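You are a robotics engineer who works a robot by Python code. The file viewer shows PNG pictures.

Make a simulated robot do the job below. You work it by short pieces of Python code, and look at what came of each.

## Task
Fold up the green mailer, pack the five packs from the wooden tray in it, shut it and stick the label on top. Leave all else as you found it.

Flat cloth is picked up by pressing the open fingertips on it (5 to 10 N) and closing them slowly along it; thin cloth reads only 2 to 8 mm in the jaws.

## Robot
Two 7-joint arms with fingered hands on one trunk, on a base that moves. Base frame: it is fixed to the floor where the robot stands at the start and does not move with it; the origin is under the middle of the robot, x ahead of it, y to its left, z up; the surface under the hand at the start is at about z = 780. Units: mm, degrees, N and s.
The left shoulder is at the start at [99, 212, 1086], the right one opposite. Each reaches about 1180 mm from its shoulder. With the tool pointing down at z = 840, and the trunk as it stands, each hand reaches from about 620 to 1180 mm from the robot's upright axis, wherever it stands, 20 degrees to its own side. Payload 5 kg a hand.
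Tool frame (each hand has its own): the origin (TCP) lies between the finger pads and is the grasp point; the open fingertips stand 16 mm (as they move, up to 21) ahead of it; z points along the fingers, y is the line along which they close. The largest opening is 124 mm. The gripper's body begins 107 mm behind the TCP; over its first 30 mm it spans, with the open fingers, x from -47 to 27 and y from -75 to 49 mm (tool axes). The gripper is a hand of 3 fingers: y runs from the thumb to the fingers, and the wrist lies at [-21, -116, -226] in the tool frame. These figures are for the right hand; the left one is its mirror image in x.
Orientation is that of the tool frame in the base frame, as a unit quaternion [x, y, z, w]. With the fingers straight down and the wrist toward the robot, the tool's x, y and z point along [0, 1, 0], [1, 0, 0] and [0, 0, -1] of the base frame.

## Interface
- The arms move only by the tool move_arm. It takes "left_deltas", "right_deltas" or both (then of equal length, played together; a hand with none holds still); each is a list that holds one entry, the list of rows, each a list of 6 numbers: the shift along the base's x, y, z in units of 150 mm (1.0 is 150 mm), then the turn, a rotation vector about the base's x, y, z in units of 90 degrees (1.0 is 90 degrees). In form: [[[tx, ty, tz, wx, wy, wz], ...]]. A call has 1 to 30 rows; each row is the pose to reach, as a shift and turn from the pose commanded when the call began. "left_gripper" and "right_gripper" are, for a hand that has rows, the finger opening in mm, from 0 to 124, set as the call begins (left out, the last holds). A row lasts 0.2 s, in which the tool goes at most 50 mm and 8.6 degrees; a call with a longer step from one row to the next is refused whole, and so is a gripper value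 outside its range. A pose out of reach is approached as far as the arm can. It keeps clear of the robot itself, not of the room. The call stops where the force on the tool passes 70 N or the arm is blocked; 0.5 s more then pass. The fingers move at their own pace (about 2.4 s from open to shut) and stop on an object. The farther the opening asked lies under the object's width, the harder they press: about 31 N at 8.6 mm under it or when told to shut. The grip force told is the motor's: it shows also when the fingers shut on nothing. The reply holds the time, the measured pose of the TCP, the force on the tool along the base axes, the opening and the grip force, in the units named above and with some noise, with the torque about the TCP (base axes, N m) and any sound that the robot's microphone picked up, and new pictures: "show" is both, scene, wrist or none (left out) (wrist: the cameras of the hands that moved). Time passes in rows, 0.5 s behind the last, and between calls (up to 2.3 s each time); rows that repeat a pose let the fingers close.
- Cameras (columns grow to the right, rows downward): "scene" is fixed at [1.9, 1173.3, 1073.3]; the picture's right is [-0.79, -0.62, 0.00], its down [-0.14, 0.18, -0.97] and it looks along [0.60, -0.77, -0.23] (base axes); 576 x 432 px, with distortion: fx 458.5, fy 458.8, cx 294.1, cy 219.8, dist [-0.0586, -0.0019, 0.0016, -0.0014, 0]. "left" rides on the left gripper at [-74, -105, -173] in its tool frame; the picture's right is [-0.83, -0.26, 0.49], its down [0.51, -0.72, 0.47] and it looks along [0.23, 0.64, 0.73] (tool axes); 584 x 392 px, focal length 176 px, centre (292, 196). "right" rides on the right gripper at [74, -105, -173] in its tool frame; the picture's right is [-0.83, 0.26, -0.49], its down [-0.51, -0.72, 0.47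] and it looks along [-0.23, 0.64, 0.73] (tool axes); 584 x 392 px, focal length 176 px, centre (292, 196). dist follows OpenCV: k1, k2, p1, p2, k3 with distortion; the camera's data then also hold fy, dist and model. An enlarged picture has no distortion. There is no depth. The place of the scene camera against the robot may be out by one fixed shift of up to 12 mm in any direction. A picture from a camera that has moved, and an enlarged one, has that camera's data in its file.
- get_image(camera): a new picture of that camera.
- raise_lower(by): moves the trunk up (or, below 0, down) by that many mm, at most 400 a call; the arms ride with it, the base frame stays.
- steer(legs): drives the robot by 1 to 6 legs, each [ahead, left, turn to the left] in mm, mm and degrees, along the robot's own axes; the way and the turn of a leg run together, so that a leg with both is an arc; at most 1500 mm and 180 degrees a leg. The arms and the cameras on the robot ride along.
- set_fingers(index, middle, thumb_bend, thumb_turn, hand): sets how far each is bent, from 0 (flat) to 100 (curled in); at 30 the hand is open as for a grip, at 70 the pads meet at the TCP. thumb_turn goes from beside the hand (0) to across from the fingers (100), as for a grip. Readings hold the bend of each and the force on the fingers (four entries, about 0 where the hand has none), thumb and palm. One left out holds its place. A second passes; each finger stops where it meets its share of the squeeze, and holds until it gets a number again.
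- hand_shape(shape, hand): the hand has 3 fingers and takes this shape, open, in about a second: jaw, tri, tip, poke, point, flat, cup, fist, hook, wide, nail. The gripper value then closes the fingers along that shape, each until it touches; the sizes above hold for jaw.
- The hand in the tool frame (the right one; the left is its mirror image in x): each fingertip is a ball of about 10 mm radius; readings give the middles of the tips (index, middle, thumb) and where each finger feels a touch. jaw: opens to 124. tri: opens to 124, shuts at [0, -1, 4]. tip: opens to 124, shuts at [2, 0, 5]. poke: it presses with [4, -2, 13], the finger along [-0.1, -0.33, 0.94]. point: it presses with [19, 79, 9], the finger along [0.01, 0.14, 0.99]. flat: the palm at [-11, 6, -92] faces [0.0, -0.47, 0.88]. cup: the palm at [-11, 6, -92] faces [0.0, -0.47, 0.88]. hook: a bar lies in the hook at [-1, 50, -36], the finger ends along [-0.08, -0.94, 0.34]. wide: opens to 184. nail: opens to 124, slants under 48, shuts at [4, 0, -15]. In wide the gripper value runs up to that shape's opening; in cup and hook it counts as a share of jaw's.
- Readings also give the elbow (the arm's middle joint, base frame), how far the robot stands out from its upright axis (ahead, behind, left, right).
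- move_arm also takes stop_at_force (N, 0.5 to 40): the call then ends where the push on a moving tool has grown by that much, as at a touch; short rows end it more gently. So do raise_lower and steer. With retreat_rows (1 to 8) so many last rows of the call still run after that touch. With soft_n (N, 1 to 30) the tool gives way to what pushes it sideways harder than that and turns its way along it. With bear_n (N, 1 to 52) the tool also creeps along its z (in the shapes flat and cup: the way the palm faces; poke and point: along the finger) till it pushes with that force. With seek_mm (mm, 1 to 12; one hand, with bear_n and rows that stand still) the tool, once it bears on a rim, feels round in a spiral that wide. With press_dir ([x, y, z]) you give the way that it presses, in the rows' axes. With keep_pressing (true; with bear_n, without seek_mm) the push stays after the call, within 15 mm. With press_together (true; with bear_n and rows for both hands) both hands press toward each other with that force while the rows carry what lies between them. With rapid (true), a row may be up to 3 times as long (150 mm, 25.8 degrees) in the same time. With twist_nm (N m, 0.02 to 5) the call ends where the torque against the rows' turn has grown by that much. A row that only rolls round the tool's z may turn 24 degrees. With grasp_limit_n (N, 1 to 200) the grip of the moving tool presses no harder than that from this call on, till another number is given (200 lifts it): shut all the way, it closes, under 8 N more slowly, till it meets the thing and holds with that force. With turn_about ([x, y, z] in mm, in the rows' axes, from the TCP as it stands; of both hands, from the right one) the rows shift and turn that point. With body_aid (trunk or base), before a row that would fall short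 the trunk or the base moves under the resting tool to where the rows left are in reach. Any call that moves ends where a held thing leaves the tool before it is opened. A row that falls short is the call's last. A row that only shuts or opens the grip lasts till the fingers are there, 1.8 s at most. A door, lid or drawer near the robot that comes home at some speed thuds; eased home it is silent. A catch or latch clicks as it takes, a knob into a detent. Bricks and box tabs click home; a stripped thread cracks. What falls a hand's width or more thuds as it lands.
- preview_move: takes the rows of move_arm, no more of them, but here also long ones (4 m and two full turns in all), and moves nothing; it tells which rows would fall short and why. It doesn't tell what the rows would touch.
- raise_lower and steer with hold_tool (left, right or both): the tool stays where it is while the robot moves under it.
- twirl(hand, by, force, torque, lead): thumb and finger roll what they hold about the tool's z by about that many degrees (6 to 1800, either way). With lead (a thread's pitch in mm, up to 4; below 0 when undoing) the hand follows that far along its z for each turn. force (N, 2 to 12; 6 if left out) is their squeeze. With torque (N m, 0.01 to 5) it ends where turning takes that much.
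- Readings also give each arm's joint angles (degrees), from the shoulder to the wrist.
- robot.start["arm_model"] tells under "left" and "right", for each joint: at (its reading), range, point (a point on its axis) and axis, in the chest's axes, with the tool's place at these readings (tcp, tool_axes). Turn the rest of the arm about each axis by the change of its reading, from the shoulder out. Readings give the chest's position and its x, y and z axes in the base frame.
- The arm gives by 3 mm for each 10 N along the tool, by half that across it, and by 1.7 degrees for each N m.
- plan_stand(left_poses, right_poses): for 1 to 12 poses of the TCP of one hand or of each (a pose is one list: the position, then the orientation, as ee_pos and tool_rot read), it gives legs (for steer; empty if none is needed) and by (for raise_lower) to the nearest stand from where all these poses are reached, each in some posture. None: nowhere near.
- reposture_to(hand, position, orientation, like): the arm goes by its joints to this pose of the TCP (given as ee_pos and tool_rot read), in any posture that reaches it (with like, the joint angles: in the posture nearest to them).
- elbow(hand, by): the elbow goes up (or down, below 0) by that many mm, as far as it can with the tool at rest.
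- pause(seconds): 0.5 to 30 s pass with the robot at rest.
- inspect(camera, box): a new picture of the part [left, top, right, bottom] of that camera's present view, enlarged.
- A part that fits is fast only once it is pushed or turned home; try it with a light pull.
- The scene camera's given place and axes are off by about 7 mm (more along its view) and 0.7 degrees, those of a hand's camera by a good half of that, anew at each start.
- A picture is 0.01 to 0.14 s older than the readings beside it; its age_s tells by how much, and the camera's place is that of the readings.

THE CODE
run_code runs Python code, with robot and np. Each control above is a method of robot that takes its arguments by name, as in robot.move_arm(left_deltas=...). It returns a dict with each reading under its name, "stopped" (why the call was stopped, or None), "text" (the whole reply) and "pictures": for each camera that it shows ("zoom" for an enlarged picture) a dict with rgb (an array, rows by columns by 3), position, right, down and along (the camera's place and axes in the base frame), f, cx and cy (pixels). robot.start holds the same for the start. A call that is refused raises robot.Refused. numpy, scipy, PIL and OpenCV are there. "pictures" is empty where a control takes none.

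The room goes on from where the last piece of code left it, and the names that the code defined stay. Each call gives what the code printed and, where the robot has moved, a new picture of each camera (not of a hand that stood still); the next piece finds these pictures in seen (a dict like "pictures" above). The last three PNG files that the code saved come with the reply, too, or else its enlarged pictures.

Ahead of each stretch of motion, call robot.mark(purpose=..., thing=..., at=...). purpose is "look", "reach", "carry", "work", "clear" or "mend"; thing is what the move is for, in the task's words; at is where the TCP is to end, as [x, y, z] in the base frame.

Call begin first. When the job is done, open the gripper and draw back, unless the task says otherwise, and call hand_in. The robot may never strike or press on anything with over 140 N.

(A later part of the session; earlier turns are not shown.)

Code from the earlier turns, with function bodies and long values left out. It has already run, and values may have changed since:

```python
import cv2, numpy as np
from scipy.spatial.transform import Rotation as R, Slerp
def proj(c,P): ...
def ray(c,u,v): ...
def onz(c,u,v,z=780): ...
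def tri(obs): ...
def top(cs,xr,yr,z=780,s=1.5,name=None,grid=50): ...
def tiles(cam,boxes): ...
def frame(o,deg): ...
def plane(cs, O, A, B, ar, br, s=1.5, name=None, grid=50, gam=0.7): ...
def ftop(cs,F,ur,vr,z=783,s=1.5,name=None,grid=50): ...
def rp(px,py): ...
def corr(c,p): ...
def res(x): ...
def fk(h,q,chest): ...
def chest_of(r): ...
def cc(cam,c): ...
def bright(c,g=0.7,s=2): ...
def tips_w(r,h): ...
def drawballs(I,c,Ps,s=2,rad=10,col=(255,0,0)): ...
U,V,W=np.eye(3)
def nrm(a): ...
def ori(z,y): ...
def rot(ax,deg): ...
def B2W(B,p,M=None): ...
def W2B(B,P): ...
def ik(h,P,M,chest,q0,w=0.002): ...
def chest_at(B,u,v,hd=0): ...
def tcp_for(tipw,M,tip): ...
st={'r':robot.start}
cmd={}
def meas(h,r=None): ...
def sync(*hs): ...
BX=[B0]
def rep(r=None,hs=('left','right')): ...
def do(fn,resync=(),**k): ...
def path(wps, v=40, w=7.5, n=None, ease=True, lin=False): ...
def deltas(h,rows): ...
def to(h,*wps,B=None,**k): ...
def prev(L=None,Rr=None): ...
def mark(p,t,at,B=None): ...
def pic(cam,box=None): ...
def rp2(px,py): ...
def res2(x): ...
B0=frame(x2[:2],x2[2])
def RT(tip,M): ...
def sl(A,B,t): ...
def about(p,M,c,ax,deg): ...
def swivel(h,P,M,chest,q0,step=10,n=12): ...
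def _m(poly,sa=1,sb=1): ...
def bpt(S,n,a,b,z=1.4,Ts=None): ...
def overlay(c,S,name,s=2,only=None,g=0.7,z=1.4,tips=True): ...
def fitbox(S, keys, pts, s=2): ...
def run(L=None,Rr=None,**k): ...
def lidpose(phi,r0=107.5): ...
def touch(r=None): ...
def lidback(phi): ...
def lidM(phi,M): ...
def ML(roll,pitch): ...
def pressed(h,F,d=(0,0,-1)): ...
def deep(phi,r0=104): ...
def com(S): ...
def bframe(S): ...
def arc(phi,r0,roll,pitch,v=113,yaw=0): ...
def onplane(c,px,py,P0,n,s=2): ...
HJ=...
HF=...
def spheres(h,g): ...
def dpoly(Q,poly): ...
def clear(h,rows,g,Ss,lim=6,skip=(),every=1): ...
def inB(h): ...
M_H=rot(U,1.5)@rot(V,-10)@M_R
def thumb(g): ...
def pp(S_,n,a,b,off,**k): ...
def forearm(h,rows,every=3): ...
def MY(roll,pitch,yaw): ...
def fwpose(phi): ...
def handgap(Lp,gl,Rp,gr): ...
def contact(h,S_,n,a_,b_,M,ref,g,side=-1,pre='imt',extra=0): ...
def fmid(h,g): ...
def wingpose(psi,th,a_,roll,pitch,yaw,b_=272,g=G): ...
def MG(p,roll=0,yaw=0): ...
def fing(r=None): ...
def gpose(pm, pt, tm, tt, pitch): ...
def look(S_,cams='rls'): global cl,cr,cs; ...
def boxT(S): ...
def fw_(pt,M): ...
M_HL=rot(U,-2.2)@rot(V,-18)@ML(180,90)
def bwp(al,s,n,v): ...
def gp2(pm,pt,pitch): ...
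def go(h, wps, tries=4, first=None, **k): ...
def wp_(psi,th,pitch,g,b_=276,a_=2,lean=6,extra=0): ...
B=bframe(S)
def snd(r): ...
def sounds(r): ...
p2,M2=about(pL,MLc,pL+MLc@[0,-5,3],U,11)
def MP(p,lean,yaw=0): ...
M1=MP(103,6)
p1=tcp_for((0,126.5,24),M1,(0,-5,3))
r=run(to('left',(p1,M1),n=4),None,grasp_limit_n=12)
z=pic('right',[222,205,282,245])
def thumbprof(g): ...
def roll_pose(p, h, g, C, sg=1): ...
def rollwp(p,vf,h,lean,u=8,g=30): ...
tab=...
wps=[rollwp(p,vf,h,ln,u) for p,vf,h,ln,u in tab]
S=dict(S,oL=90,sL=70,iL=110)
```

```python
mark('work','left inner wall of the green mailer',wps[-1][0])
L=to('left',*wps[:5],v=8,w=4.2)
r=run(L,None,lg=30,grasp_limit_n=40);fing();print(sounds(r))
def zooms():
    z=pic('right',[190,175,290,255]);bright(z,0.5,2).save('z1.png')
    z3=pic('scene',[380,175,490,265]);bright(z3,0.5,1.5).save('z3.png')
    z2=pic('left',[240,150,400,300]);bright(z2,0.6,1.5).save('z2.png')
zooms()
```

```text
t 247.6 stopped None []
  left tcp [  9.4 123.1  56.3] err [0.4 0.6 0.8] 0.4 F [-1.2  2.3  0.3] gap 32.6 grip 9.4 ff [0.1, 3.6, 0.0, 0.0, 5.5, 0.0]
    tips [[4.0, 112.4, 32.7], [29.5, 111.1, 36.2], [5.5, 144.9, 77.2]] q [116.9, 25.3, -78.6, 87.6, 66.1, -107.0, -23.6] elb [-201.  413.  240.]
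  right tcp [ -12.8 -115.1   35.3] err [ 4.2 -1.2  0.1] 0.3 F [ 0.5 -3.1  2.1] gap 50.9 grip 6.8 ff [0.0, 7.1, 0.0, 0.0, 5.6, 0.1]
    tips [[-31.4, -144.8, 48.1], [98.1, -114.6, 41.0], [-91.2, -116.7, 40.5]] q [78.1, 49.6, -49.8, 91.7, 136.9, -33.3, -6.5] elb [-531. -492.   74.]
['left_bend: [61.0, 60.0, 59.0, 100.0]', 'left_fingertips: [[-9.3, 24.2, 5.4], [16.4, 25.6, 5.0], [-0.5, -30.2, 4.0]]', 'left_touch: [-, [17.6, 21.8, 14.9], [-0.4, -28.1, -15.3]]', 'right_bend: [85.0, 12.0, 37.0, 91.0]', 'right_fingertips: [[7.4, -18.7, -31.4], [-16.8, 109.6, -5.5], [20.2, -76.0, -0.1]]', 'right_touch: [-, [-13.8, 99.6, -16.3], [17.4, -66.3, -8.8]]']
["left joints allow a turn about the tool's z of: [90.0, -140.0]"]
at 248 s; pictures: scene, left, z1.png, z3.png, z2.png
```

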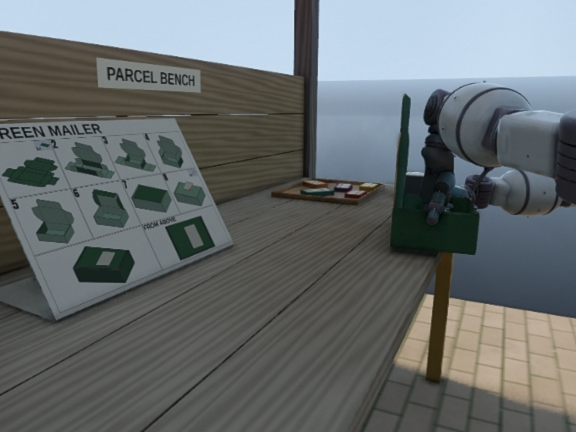

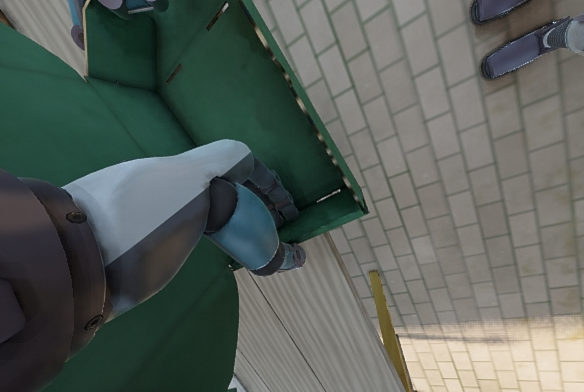

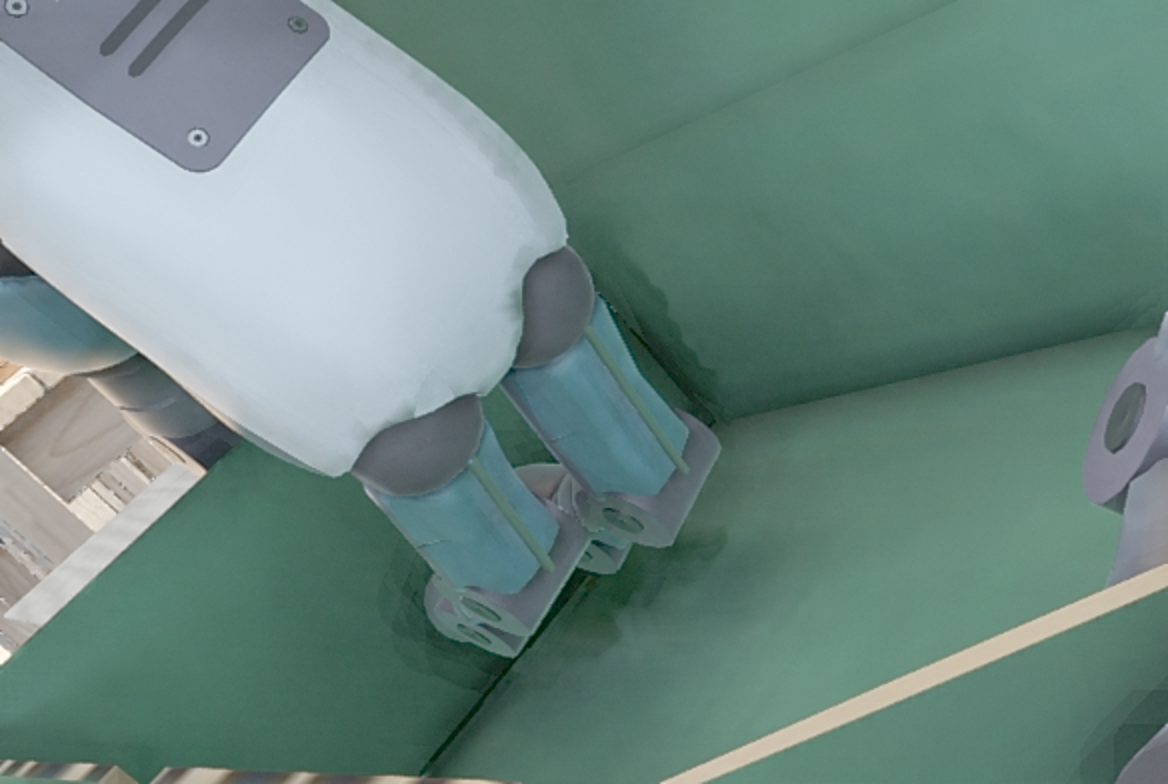

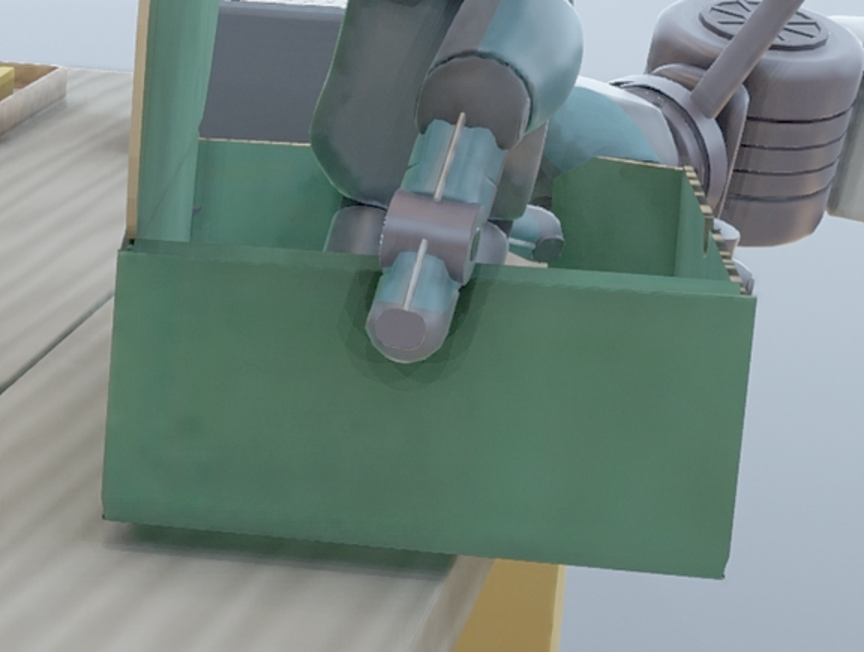

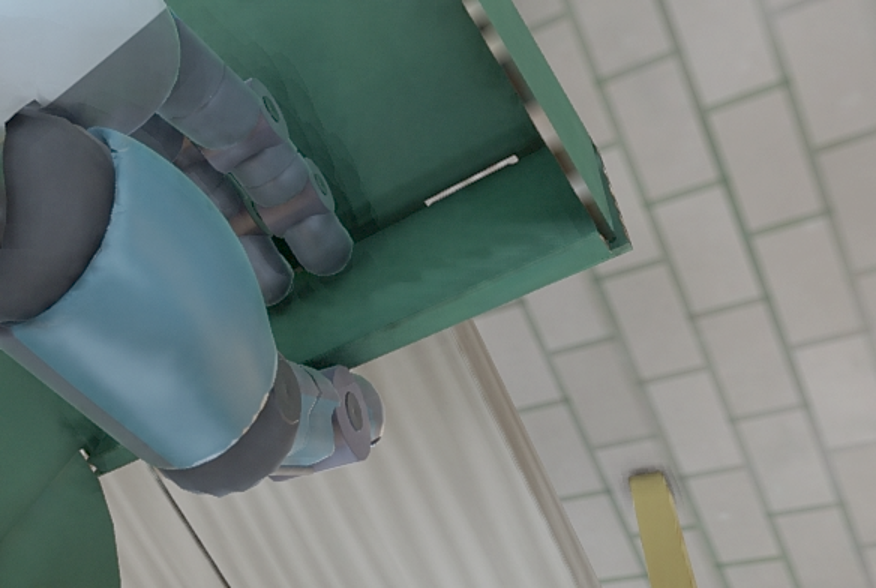

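```python
p_,M_=meas('left');print('rim',W2B(B,p_+M_@[-0.4,-28.1,-15.3]).round(1),'finger',W2B(B,p_+M_@[17.6,21.8,14.9]).round(1))
def thumbprof(g,yt=-30):
    a=np.radians(np.linspace(130,0,14))
    pts=[(yt+8.5*np.cos(x),3.9+8.5*np.sin(x)) for x in a]
    zz=np.linspace(2,-43,20);pts+=list(zip(np.interp(-zz,[-2,15,43],[yt+8.4,yt+2,yt-1.5]),zz))
    return np.array(pts)
def thumb_h(p,vf,rim):
    yh=np.array([-np.sin(np.radians(p)),np.cos(np.radians(p))]);zh=np.array([-np.cos(np.radians(p)),-np.sin(np.radians(p))])
    P=thumbprof(30)-[25,5];Pw=P[:,:1]*yh+P[:,1:]*zh+[vf,0]
    top=np.interp(Pw[:,0],rim[:,0],rim[:,1],left=-99,right=-99);i=(top-Pw[:,1]).argmax()
    return round((top-Pw[:,1])[i],1),Pw[i,0].round(1)
rim=np.array([(122,83.5),(124,84),(131,81.3)])
for p in (142,148,154,160,164,168): print(p,thumb_h(p,111,rim))
```

```text
rim [  3.7 128.4  87.3] finger [ 31.3 121.2  33.3]
142 (np.float64(32.0), np.float64(130.7))
148 (np.float64(36.5), np.float64(130.1))
154 (np.float64(39.3), np.float64(130.4))
160 (np.float64(39.2), np.float64(125.9))
164 (np.float64(39.2), np.float64(124.2))
168 (np.float64(38.1), np.float64(124.0))
at 248 s; pictures: none, as the robot has not moved
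```

```python
def rollwp(p,vf,h,lean,u=8,yt=-30):
    M0=ML(180,p);t=np.array([u,vf,h])+M0@(np.array([0,yt,3.9])-[0,25,5]);M=MP(p,lean)
    return (tcp_for(t,M,(0,yt,3.9)),M)
tab=[(143,110.5,28,10,6),(148,110.5,31.5,12,7),(154,110.5,34.5,14,8),(160,110.5,35,16,8),(164,110.5,34.5,18,8)]
wps=[rollwp(p,vf,h,ln,u) for p,vf,h,ln,u in tab]
clear('left',[B2W(B,*w) for w in wps],30,S,lim=8,skip=('oL','sL','iL','feL','beL'))
r=go('left',wps,v=3,w=3);fing();print(sounds(r));zooms()
```

```text
0 [-94. 125.  51.] 
1 [-91. 123.  56.] 
2 [-89. 121.  60.] 
3 [-87. 118.  61.] 
4 [-86. 117.  61.] base:iP+7i
t 250.3 stopped None []
  left tcp [ 18.3 112.   65.3] err [ 1.7 -0.6  4. ] 0.4 F [-0.4 -0.3  8. ] gap 29.3 grip 2.2 ff [2.7, 1.3, 0.1, 0.0, 6.2, 0.0]
    tips [[16.7, 110.9, 44.5], [40.5, 109.6, 48.3], [12.3, 123.9, 91.9]] q [132.9, 14.1, -108.4, 80.0, 73.4, -105.8, -13.1] elb [-185.  320.  345.]
  right tcp [ -13.9 -114.3   33.5] err [ 3.1 -0.4 -1.7] 0.5 F [ 2.4 -1.6  3.4] gap 50.2 grip 6.5 ff [0.0, 7.4, 0.1, 0.0, 4.5, 0.0]
    tips [[-32.7, -143.9, 46.3], [98.1, -115.2, 40.6], [-91.5, -116.1, 38.5]] q [78.1, 49.7, -50.0, 92.0, 136.7, -32.7, -6.2] elb [-532. -492.   73.]
['left_bend: [65.0, 63.0, 59.0, 100.0]', 'left_fingertips: [[-7.9, 18.9, 4.3], [16.0, 22.7, 4.1], [2.3, -29.4, 3.9]]', 'left_touch: [[-13.2, 19.8, 14.6], [18.8, 19.0, 13.9], [-1.0, -20.6, 5.4]]', 'right_bend: [85.0, 11.0, 37.0, 91.0]', 'right_fingertips: [[7.4, -18.7, -31.4], [-15.6, 110.9, -6.5], [19.5, -75.3, -0.7]]', 'right_touch: [-, [-14.2, 99.4, -17.0], [16.9, -66.6, -8.0]]']
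["left joints allow a turn about the tool's z of: [70.0, -90.0]"]
at 250 s; pictures: scene, left, z1.png, z3.png, z2.png
```

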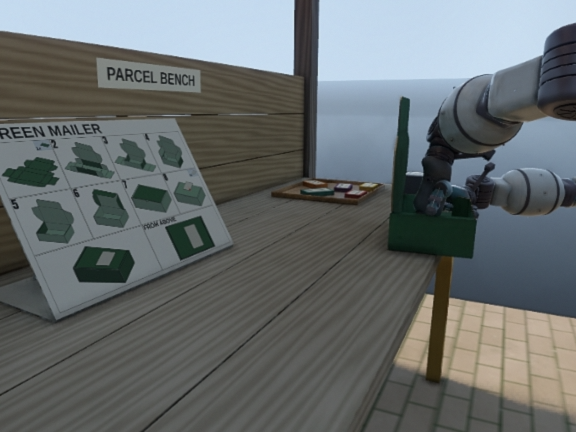

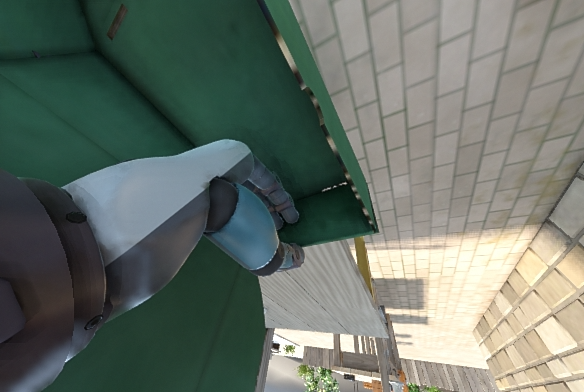

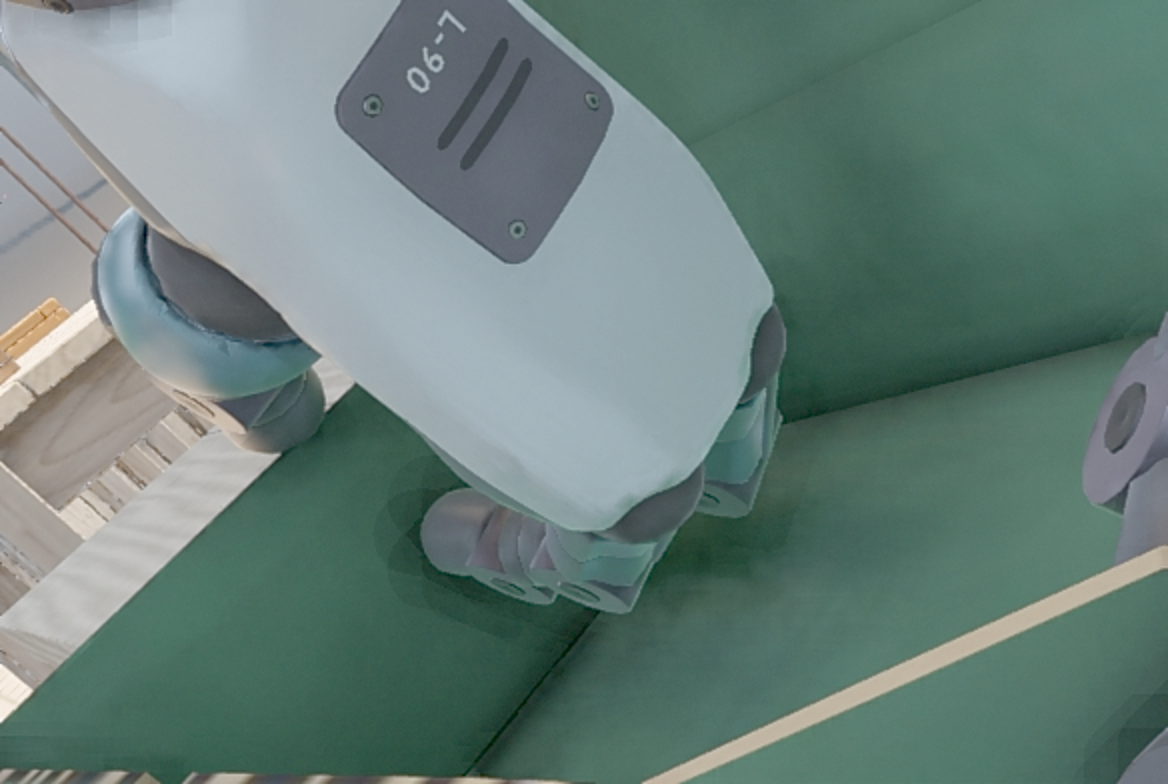

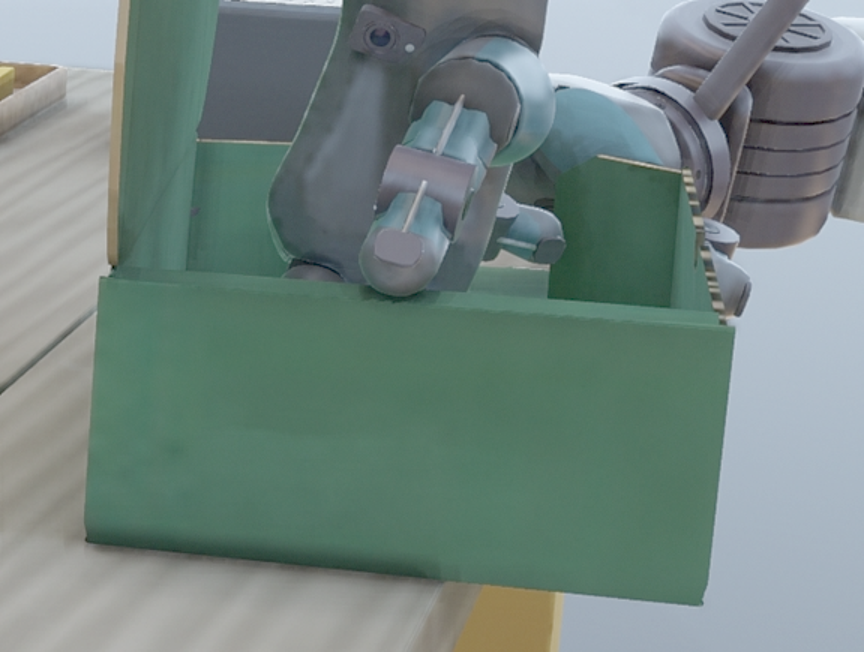

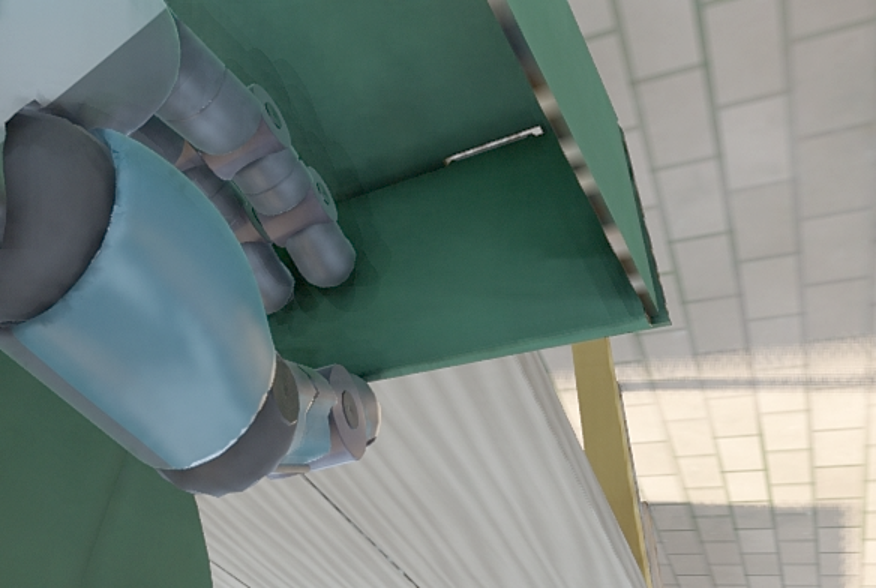

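```python
z=pic('left',[310,165,360,205]);bright(z,0.5,1.5).save('z0.png')
pL,MLc=inB('left')
r=run(to('left',(pL+[0,0,-10],MLc),n=6),None,stop_at_force=22);fing();print(sounds(r))
z=pic('left',[310,165,360,205]);bright(z,0.5,1.5).save('z2.png')
z3=pic('scene',[380,175,490,265]);bright(z3,0.5,1.5).save('z3.png')
```

```text
t 252.0 stopped None ['heard: click, click']
  left tcp [ 18.5 110.5  57.6] err [ 1.9 -2.1  6.3] 0.6 F [-1.8 -2.3 14.9] gap 31.9 grip 5.7 ff [0.0, 0.7, 0.0, 0.1, 14.2, 0.1]
    tips [[16.9, 109.6, 36.7], [40.8, 108.3, 40.7], [12.5, 122.9, 89.0]] q [134.9, 12.9, -112.4, 79.5, 76.2, -103.4, -12.2] elb [-185.  312.  356.]
  right tcp [ -13.8 -113.7   34.6] err [ 3.1  0.2 -0.6] 0.3 F [ 2.3 -0.7  1. ] gap 50.2 grip 5.7 ff [0.0, 7.5, 0.0, 0.0, 4.5, 0.0]
    tips [[-32.5, -143.3, 47.3], [97.3, -113.3, 40.9], [-90.9, -115.0, 39.3]] q [78.3, 49.8, -50.0, 92.2, 136.6, -32.7, -6.0] elb [-531. -494.   68.]
['left_bend: [65.0, 62.0, 56.0, 100.0]', 'left_fingertips: [[-7.9, 18.9, 4.3], [16.0, 22.7, 4.1], [3.9, -33.9, 3.4]]', 'left_touch: [-, [20.6, 19.1, 15.3], [1.0, -26.9, 5.1]]', 'right_bend: [85.0, 11.0, 37.0, 91.0]', 'right_fingertips: [[7.4, -18.7, -31.4], [-15.9, 110.1, -5.4], [19.2, -74.8, 0.1]]', 'right_touch: [-, [-13.7, 99.9, -17.2], [17.1, -65.8, -6.8]]']
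["left joints allow a turn about the tool's z of: [70.0, -90.0]", 'heard: click, click']
at 252 s; pictures: scene, left, z0.png, z2.png, z3.png
```

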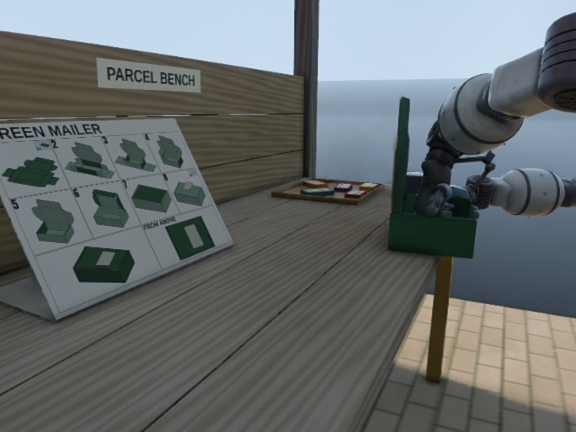

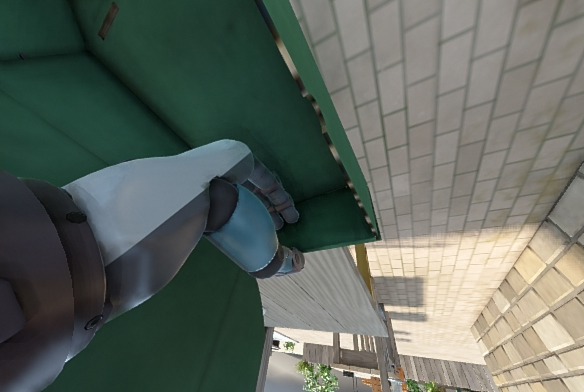

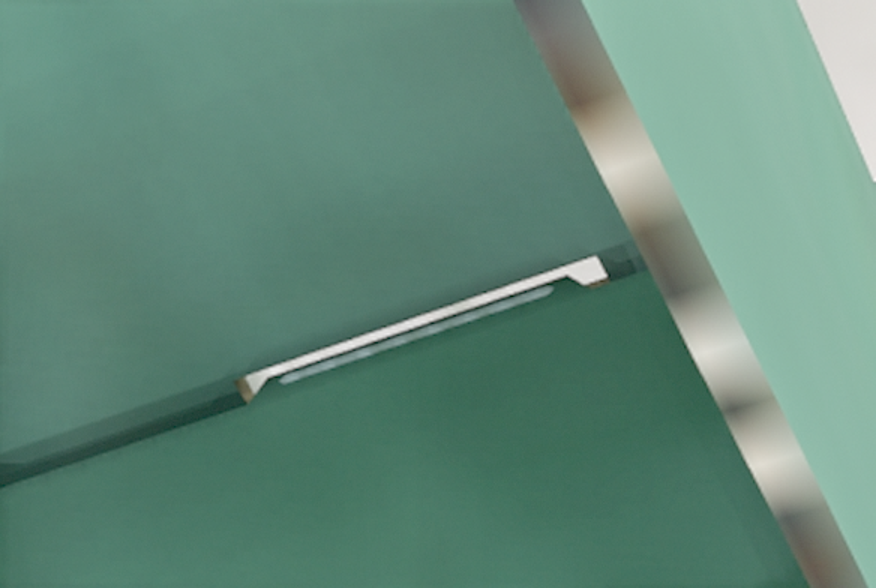

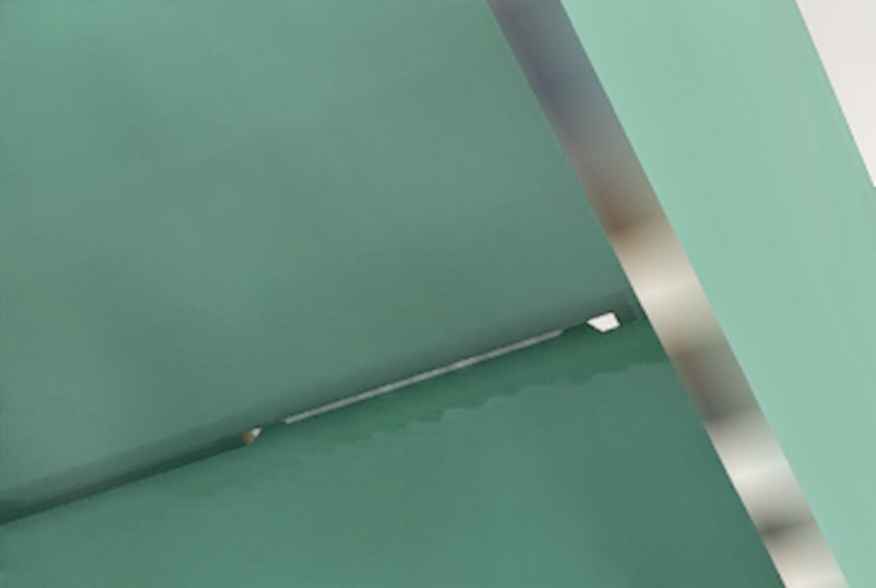

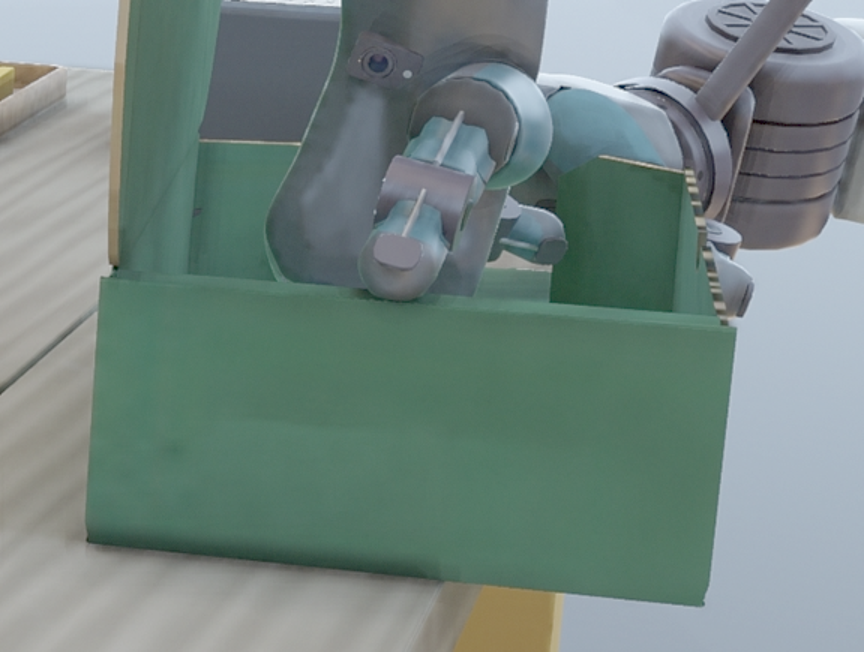

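```python
c=np.array([12,123,0.]);pL,MLc=inB('left');sync('right');pR,MR=inB('right')
L=to('left',about(pL+[0,0,3],MLc,c,W,-6.5),n=6);Rr=to('right',about(pR,MR,c,W,-6.5),n=6)
mark('carry','green mailer',about(pR,MR,c,W,-6.5)[0])
r=run(L,Rr);fing();print(sounds(r))
S=dict(S,oL=90,sL=90,iL=90,beL=90,feL=90)
c0=W2B(B0,B2W(B,c));o=c0+rot(W,-6.5)@(np.array([S['du'],S['dv'],0])-c0)
S=dict(S,du=o[0]+4,dv=o[1],yaw=S['yaw']-7.5);print(S)
look(S)
```

```text
t 253.3 stopped stopped in row 5 (left hand): the held thing left the tool; the commanded pose is now the measured one []
  left tcp [ 18.5 112.1  62.2] err [0. 0. 0.] 0.0 F [ 0.2 -0.2  7. ] gap 30.7 grip 0.0 ff [0.0, 2.3, 0.0, 0.0, 8.5, 0.0]
    tips [[18.8, 109.9, 34.8], [41.6, 110.0, 42.8], [10.6, 125.1, 90.2]] q [135.5, 13.4, -112.5, 81.5, 75.0, -102.9, -13.5] elb [-185.  316.  363.]
  right tcp [ -26.2 -111.8   34.9] err [0. 0. 0.] 0.0 F [ 1.5 -0.6  1.3] gap 50.7 grip 5.8 ff [0.0, 6.7, 0.0, 0.0, 5.4, 0.0]
    tips [[-46.5, -140.4, 47.6], [83.8, -118.0, 41.8], [-104.8, -108.8, 39.4]] q [76.4, 52.0, -50.0, 96.6, 135.2, -27.1, -4.0] elb [-547. -505.   73.]
['left_bend: [60.0, 60.0, 59.0, 100.0]', 'left_fingertips: [[-8.0, 25.9, 4.7], [16.1, 25.0, 5.8], [0.5, -31.5, 4.5]]', 'left_touch: [-, [16.6, 21.1, 14.8], [-1.2, -24.1, 5.9]]', 'right_bend: [85.0, 12.0, 37.0, 91.0]', 'right_fingertips: [[7.4, -18.7, -31.4], [-15.8, 109.1, -6.0], [19.7, -76.2, 0.3]]', 'right_touch: [-, [-13.7, 99.6, -16.0], [17.2, -65.6, -7.3]]']
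["left joints allow a turn about the tool's z of: [70.0, -90.0]", "right joints allow a turn about the tool's z of: [190.0, -160.0]", 'stopped in row 5 (left hand): the held thing left the tool; the commanded pose is now the measured one']
{'du': np.float64(-97.00262629246046), 'dv': np.float64(3.185677806830981), 'yaw': np.float64(0.31701759534127927), 'tilt': 0, 'bw': 90.5, 'fw': 92, 'beL': 90, 'beR': 48, 'lid': 0, 'oL': 90, 'feL': 90, 'feR': 33, 'sL': 90, 'iL': 90, 'ry': 0, 'rx': 0}
at 253 s; pictures: scene, right, left, r.png, l.png, s.png
```

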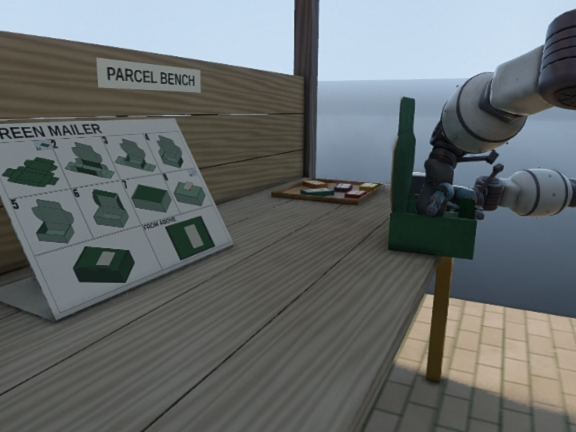

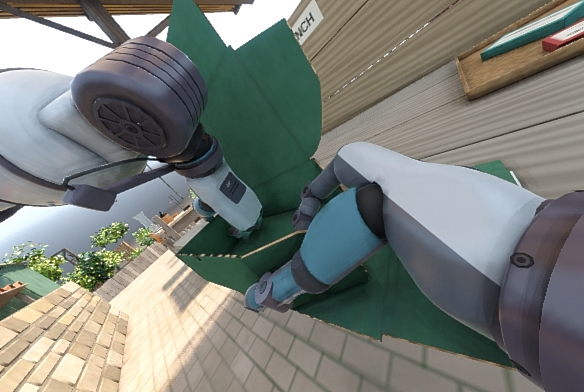

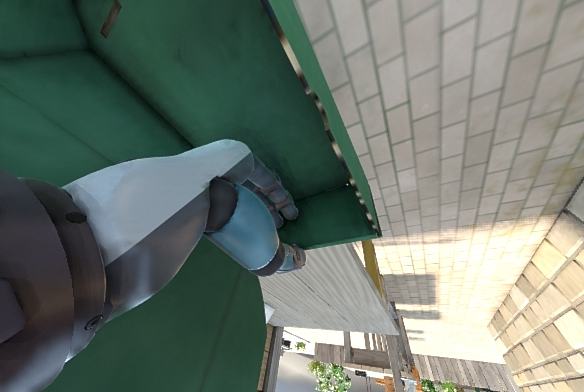

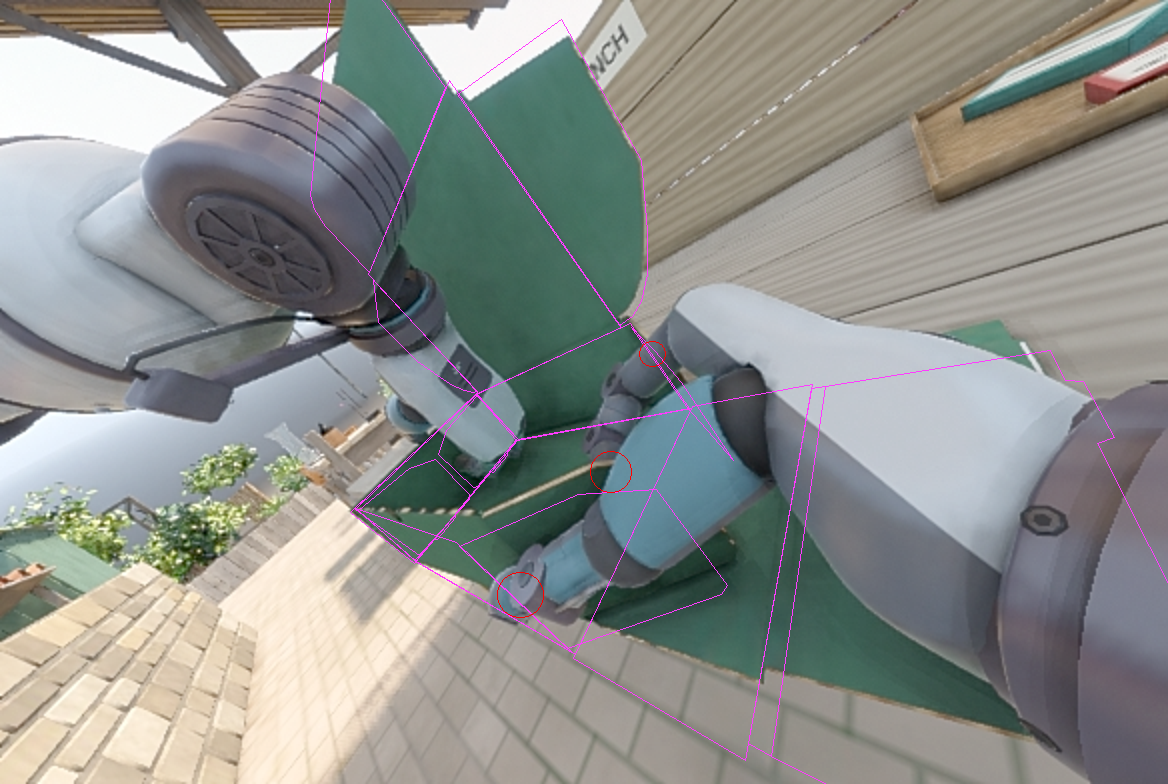

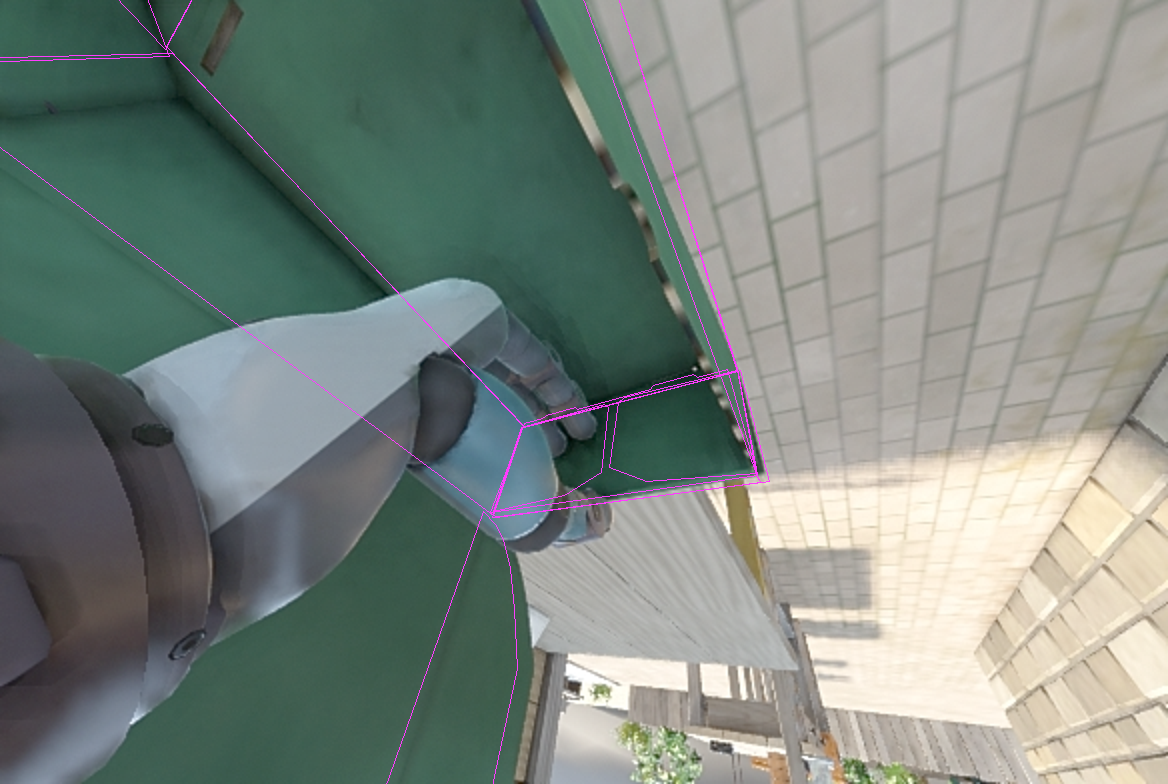

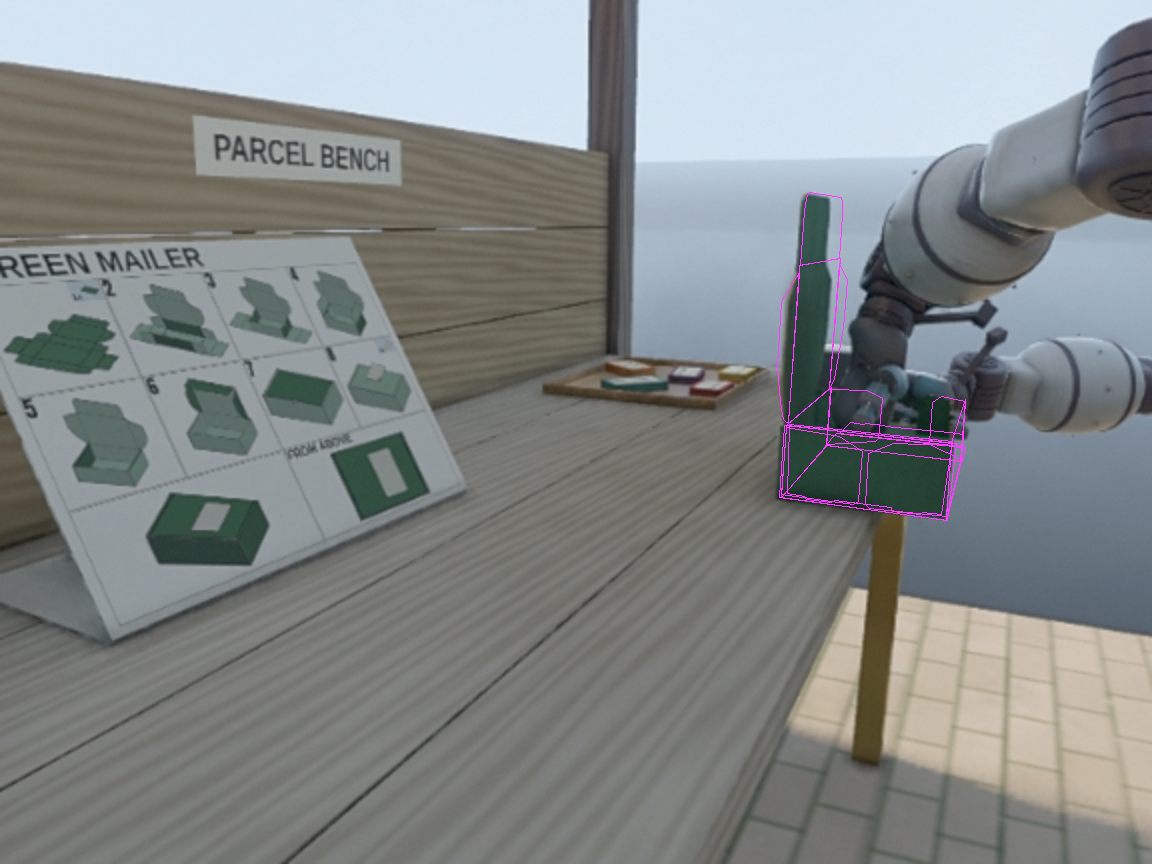

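```python
names=['rot','ori','sl','nrm','B2W','W2B','bframe','meas','sync','inB','pressed','do','rep','fing','sounds','tips_w','path','to','run','go','prev','mark','about','tcp_for','thumb','fmid','ML','MY','MP','MG','gpose','gp2','bwp','rollwp','wp_','boxT','bpt','overlay','look','zooms','fitbox','contact','clear','forearm','handgap','spheres','fk','ik','pic','proj','ray','onz','tri','onplane','ftop','bright','drawballs']
np.set_printoptions(precision=2,suppress=True)
print(M_HL, M_H); print(HJ); print(HF)
```

```text
[[ 0.95  0.    0.31]
 [ 0.01 -1.   -0.04]
 [ 0.31  0.04 -0.95]] [[-0.98  0.    0.17]
 [ 0.    1.    0.03]
 [-0.17  0.03 -0.98]]
{'iM': ((16, 38, -92), (16, 38, -92), 14), 'iP': ((14, 64, -44), (14, 49, -37), 13), 'iD': ((11, 70, -15), (11, 40, -8), 12), 'iT': ((8.5, 71, 4.5), (8, 28, 5), 10), 'mM': ((-20, 42, -100), (-20, 42, -100), 14), 'mP': ((-20, 77, -50), (-20, 60, -40), 13), 'mD': ((-18, 79, -15), (-18, 45, -7), 12), 'mT': ((-16.4, 72, 4.9), (-16.4, 28, 5), 10), 'tB': ((0, -42, -118), (0, -42, -118), 20), 'tM': ((0, -56, -65), (0, -51, -60), 16), 'tI': ((0, -67, -24), (0, -40, -17), 13), 'tT': ((0, -72, 2), (0, -28.5, 4), 10)}
{'palm1': ((10, 25, -95), 20), 'palm2': ((-15, 25, -98), 22), 'palm3': ((0, -5, -122), 28), 'palm4': ((-5, -40, -138), 30), 'flange': ((-21, -72, -165), 42), 'wrist': ((-21, -116, -226), 52), 'cam': ((74, -105, -173), 22), 'stalk': ((35, -95, -172), 10)}
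at 253 s; pictures: none, as the robot has not moved
```

```python
S.update(du=-90,dv=3,yaw=3.7)
look(S)
rep(st['r']); fing()
```

```text
t 253.3 stopped stopped in row 5 (left hand): the held thing left the tool; the commanded pose is now the measured one []
  left tcp [ 18.49 112.13  62.2 ] err [0. 0. 0.] 0.0 F [ 0.24 -0.2   7.  ] gap 30.7 grip 0.0 ff [0.0, 2.3, 0.0, 0.0, 8.5, 0.0]
    tips [[18.8, 109.9, 34.8], [41.6, 110.0, 42.8], [10.6, 125.1, 90.2]] q [135.5, 13.4, -112.5, 81.5, 75.0, -102.9, -13.5] elb [-185.  316.  363.]
  right tcp [ -26.23 -111.85   34.9 ] err [0. 0. 0.] 0.0 F [ 1.49 -0.58  1.3 ] gap 50.7 grip 5.8 ff [0.0, 6.7, 0.0, 0.0, 5.4, 0.0]
    tips [[-46.5, -140.4, 47.6], [83.8, -118.0, 41.8], [-104.8, -108.8, 39.4]] q [76.4, 52.0, -50.0, 96.6, 135.2, -27.1, -4.0] elb [-547. -505.   73.]
['left_bend: [60.0, 60.0, 59.0, 100.0]', 'left_fingertips: [[-8.0, 25.9, 4.7], [16.1, 25.0, 5.8], [0.5, -31.5, 4.5]]', 'left_touch: [-, [16.6, 21.1, 14.8], [-1.2, -24.1, 5.9]]', 'right_bend: [85.0, 12.0, 37.0, 91.0]', 'right_fingertips: [[7.4, -18.7, -31.4], [-15.8, 109.1, -6.0], [19.7, -76.2, 0.3]]', 'right_touch: [-, [-13.7, 99.6, -16.0], [17.2, -65.6, -7.3]]']
at 253 s; pictures: r.png, l.png, s.png
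```

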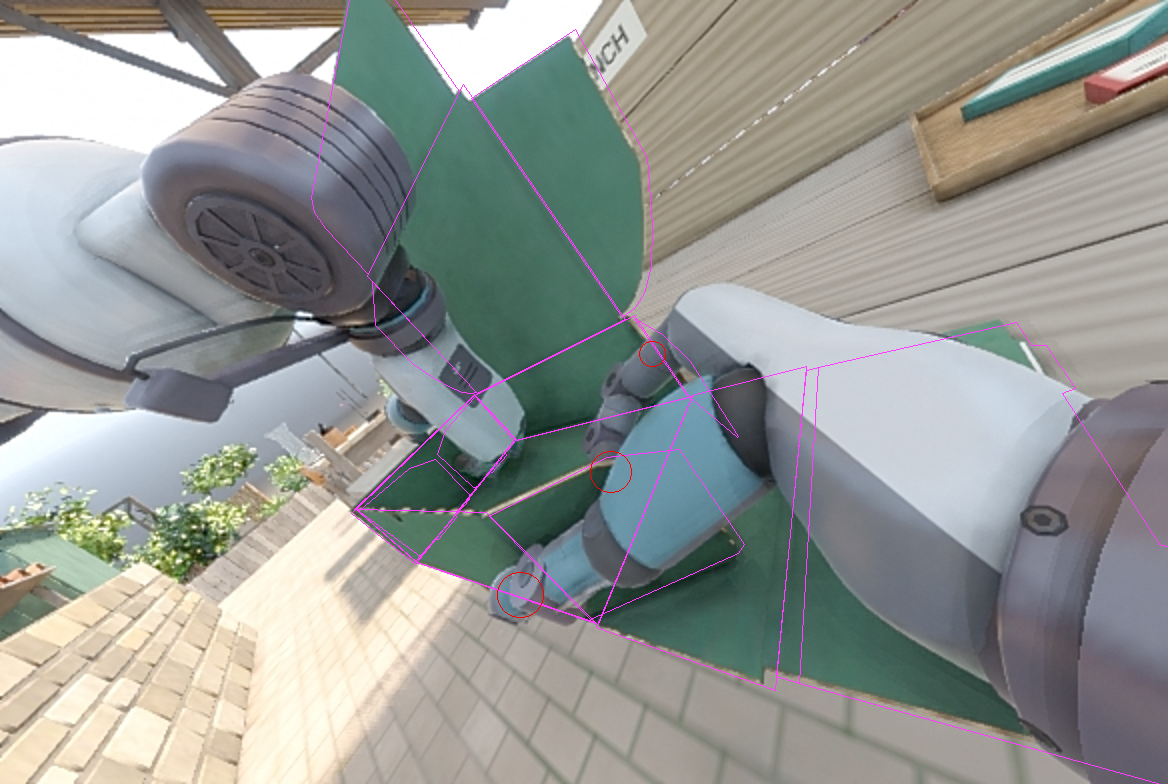

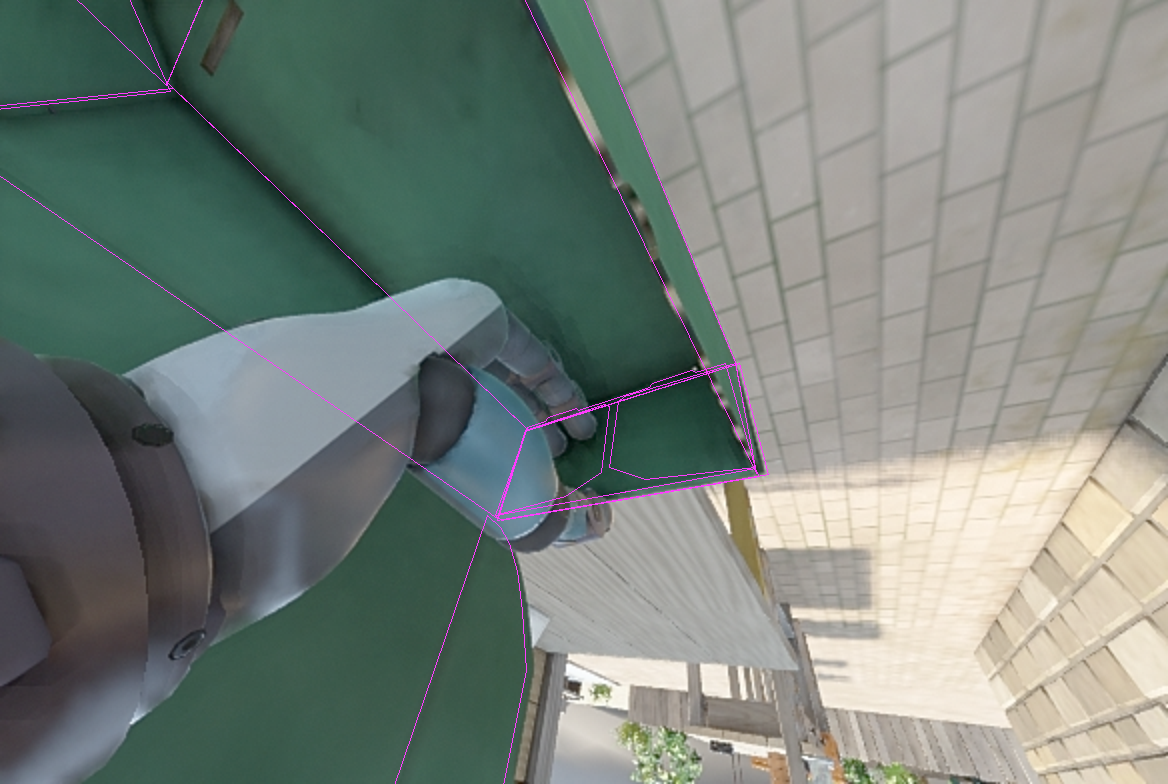

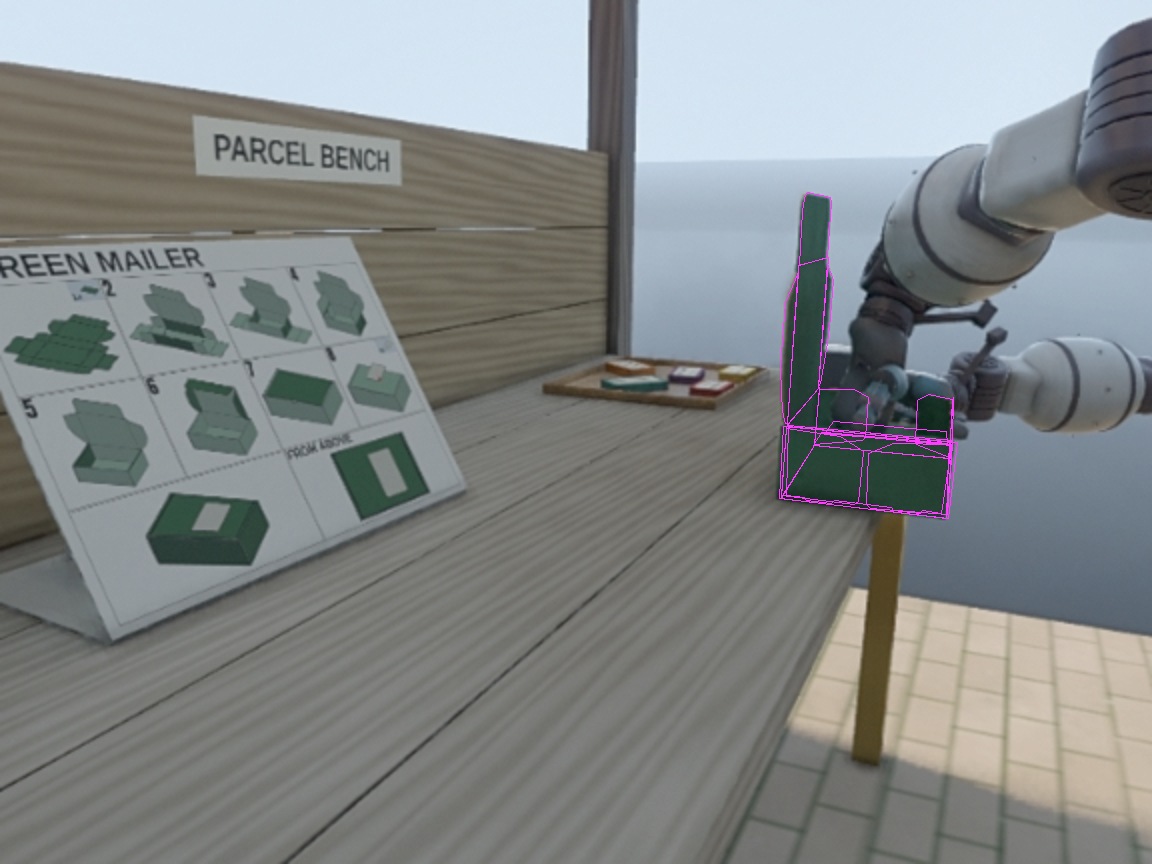

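```python
B=bframe(S);BX[0]=B
def go2(L,Rr,tries=4,**k):
    N=max(len(L),len(Rr));L=list(L)+[L[-1]]*(N-len(L));Rr=list(Rr)+[Rr[-1]]*(N-len(Rr))
    for t in range(tries):
        r=run(L,Rr,quiet=True,**k)
        if not r['stopped'] or 'left the tool' not in r['stopped']: break
        print('  resume after:',r['stopped'][:60]);k.pop('lg',None);k.pop('rg',None)
        d=[sum(np.linalg.norm(cmd[h][0]-a)+2*np.degrees(R.from_matrix(cmd[h][1]@b.T).magnitude()) for h,(a,b) in (('left',x),('right',y))) for x,y in zip(L,Rr)]
        i=min(int(np.argmin(d))+1,len(L)-1);L=L[i:];Rr=Rr[i:]
    rep(r);return r
piv=W2B(B,tips_w(st['r'],'left'))[2]*[1,1,0];print(piv)
pl,Ml=inB('left');pr,Mr=inB('right')
dy=-4.8
Lw=[B2W(B,*about(pl,Ml,piv,W,dy*f)) for f in (.2,.55,.85,1)]
Rw=[B2W(B,*about(pr,Mr,piv,W,dy*f)) for f in (.2,.55,.85,1)]
prev(Lw,Rw)
```

```text
[  4.62 125.28   0.  ]
every row is in reach
left fingertips at the last pose, as now bent (base frame): [[359.0, 289.0, 811.0], [381.0, 295.0, 818.0], [347.0, 301.0, 866.0]]
right fingertips at the last pose, as now bent (base frame): [[369.0, 32.0, 826.0], [488.0, 91.0, 821.0], [304.0, 45.0, 819.0]]
at 253 s; pictures: scene
```

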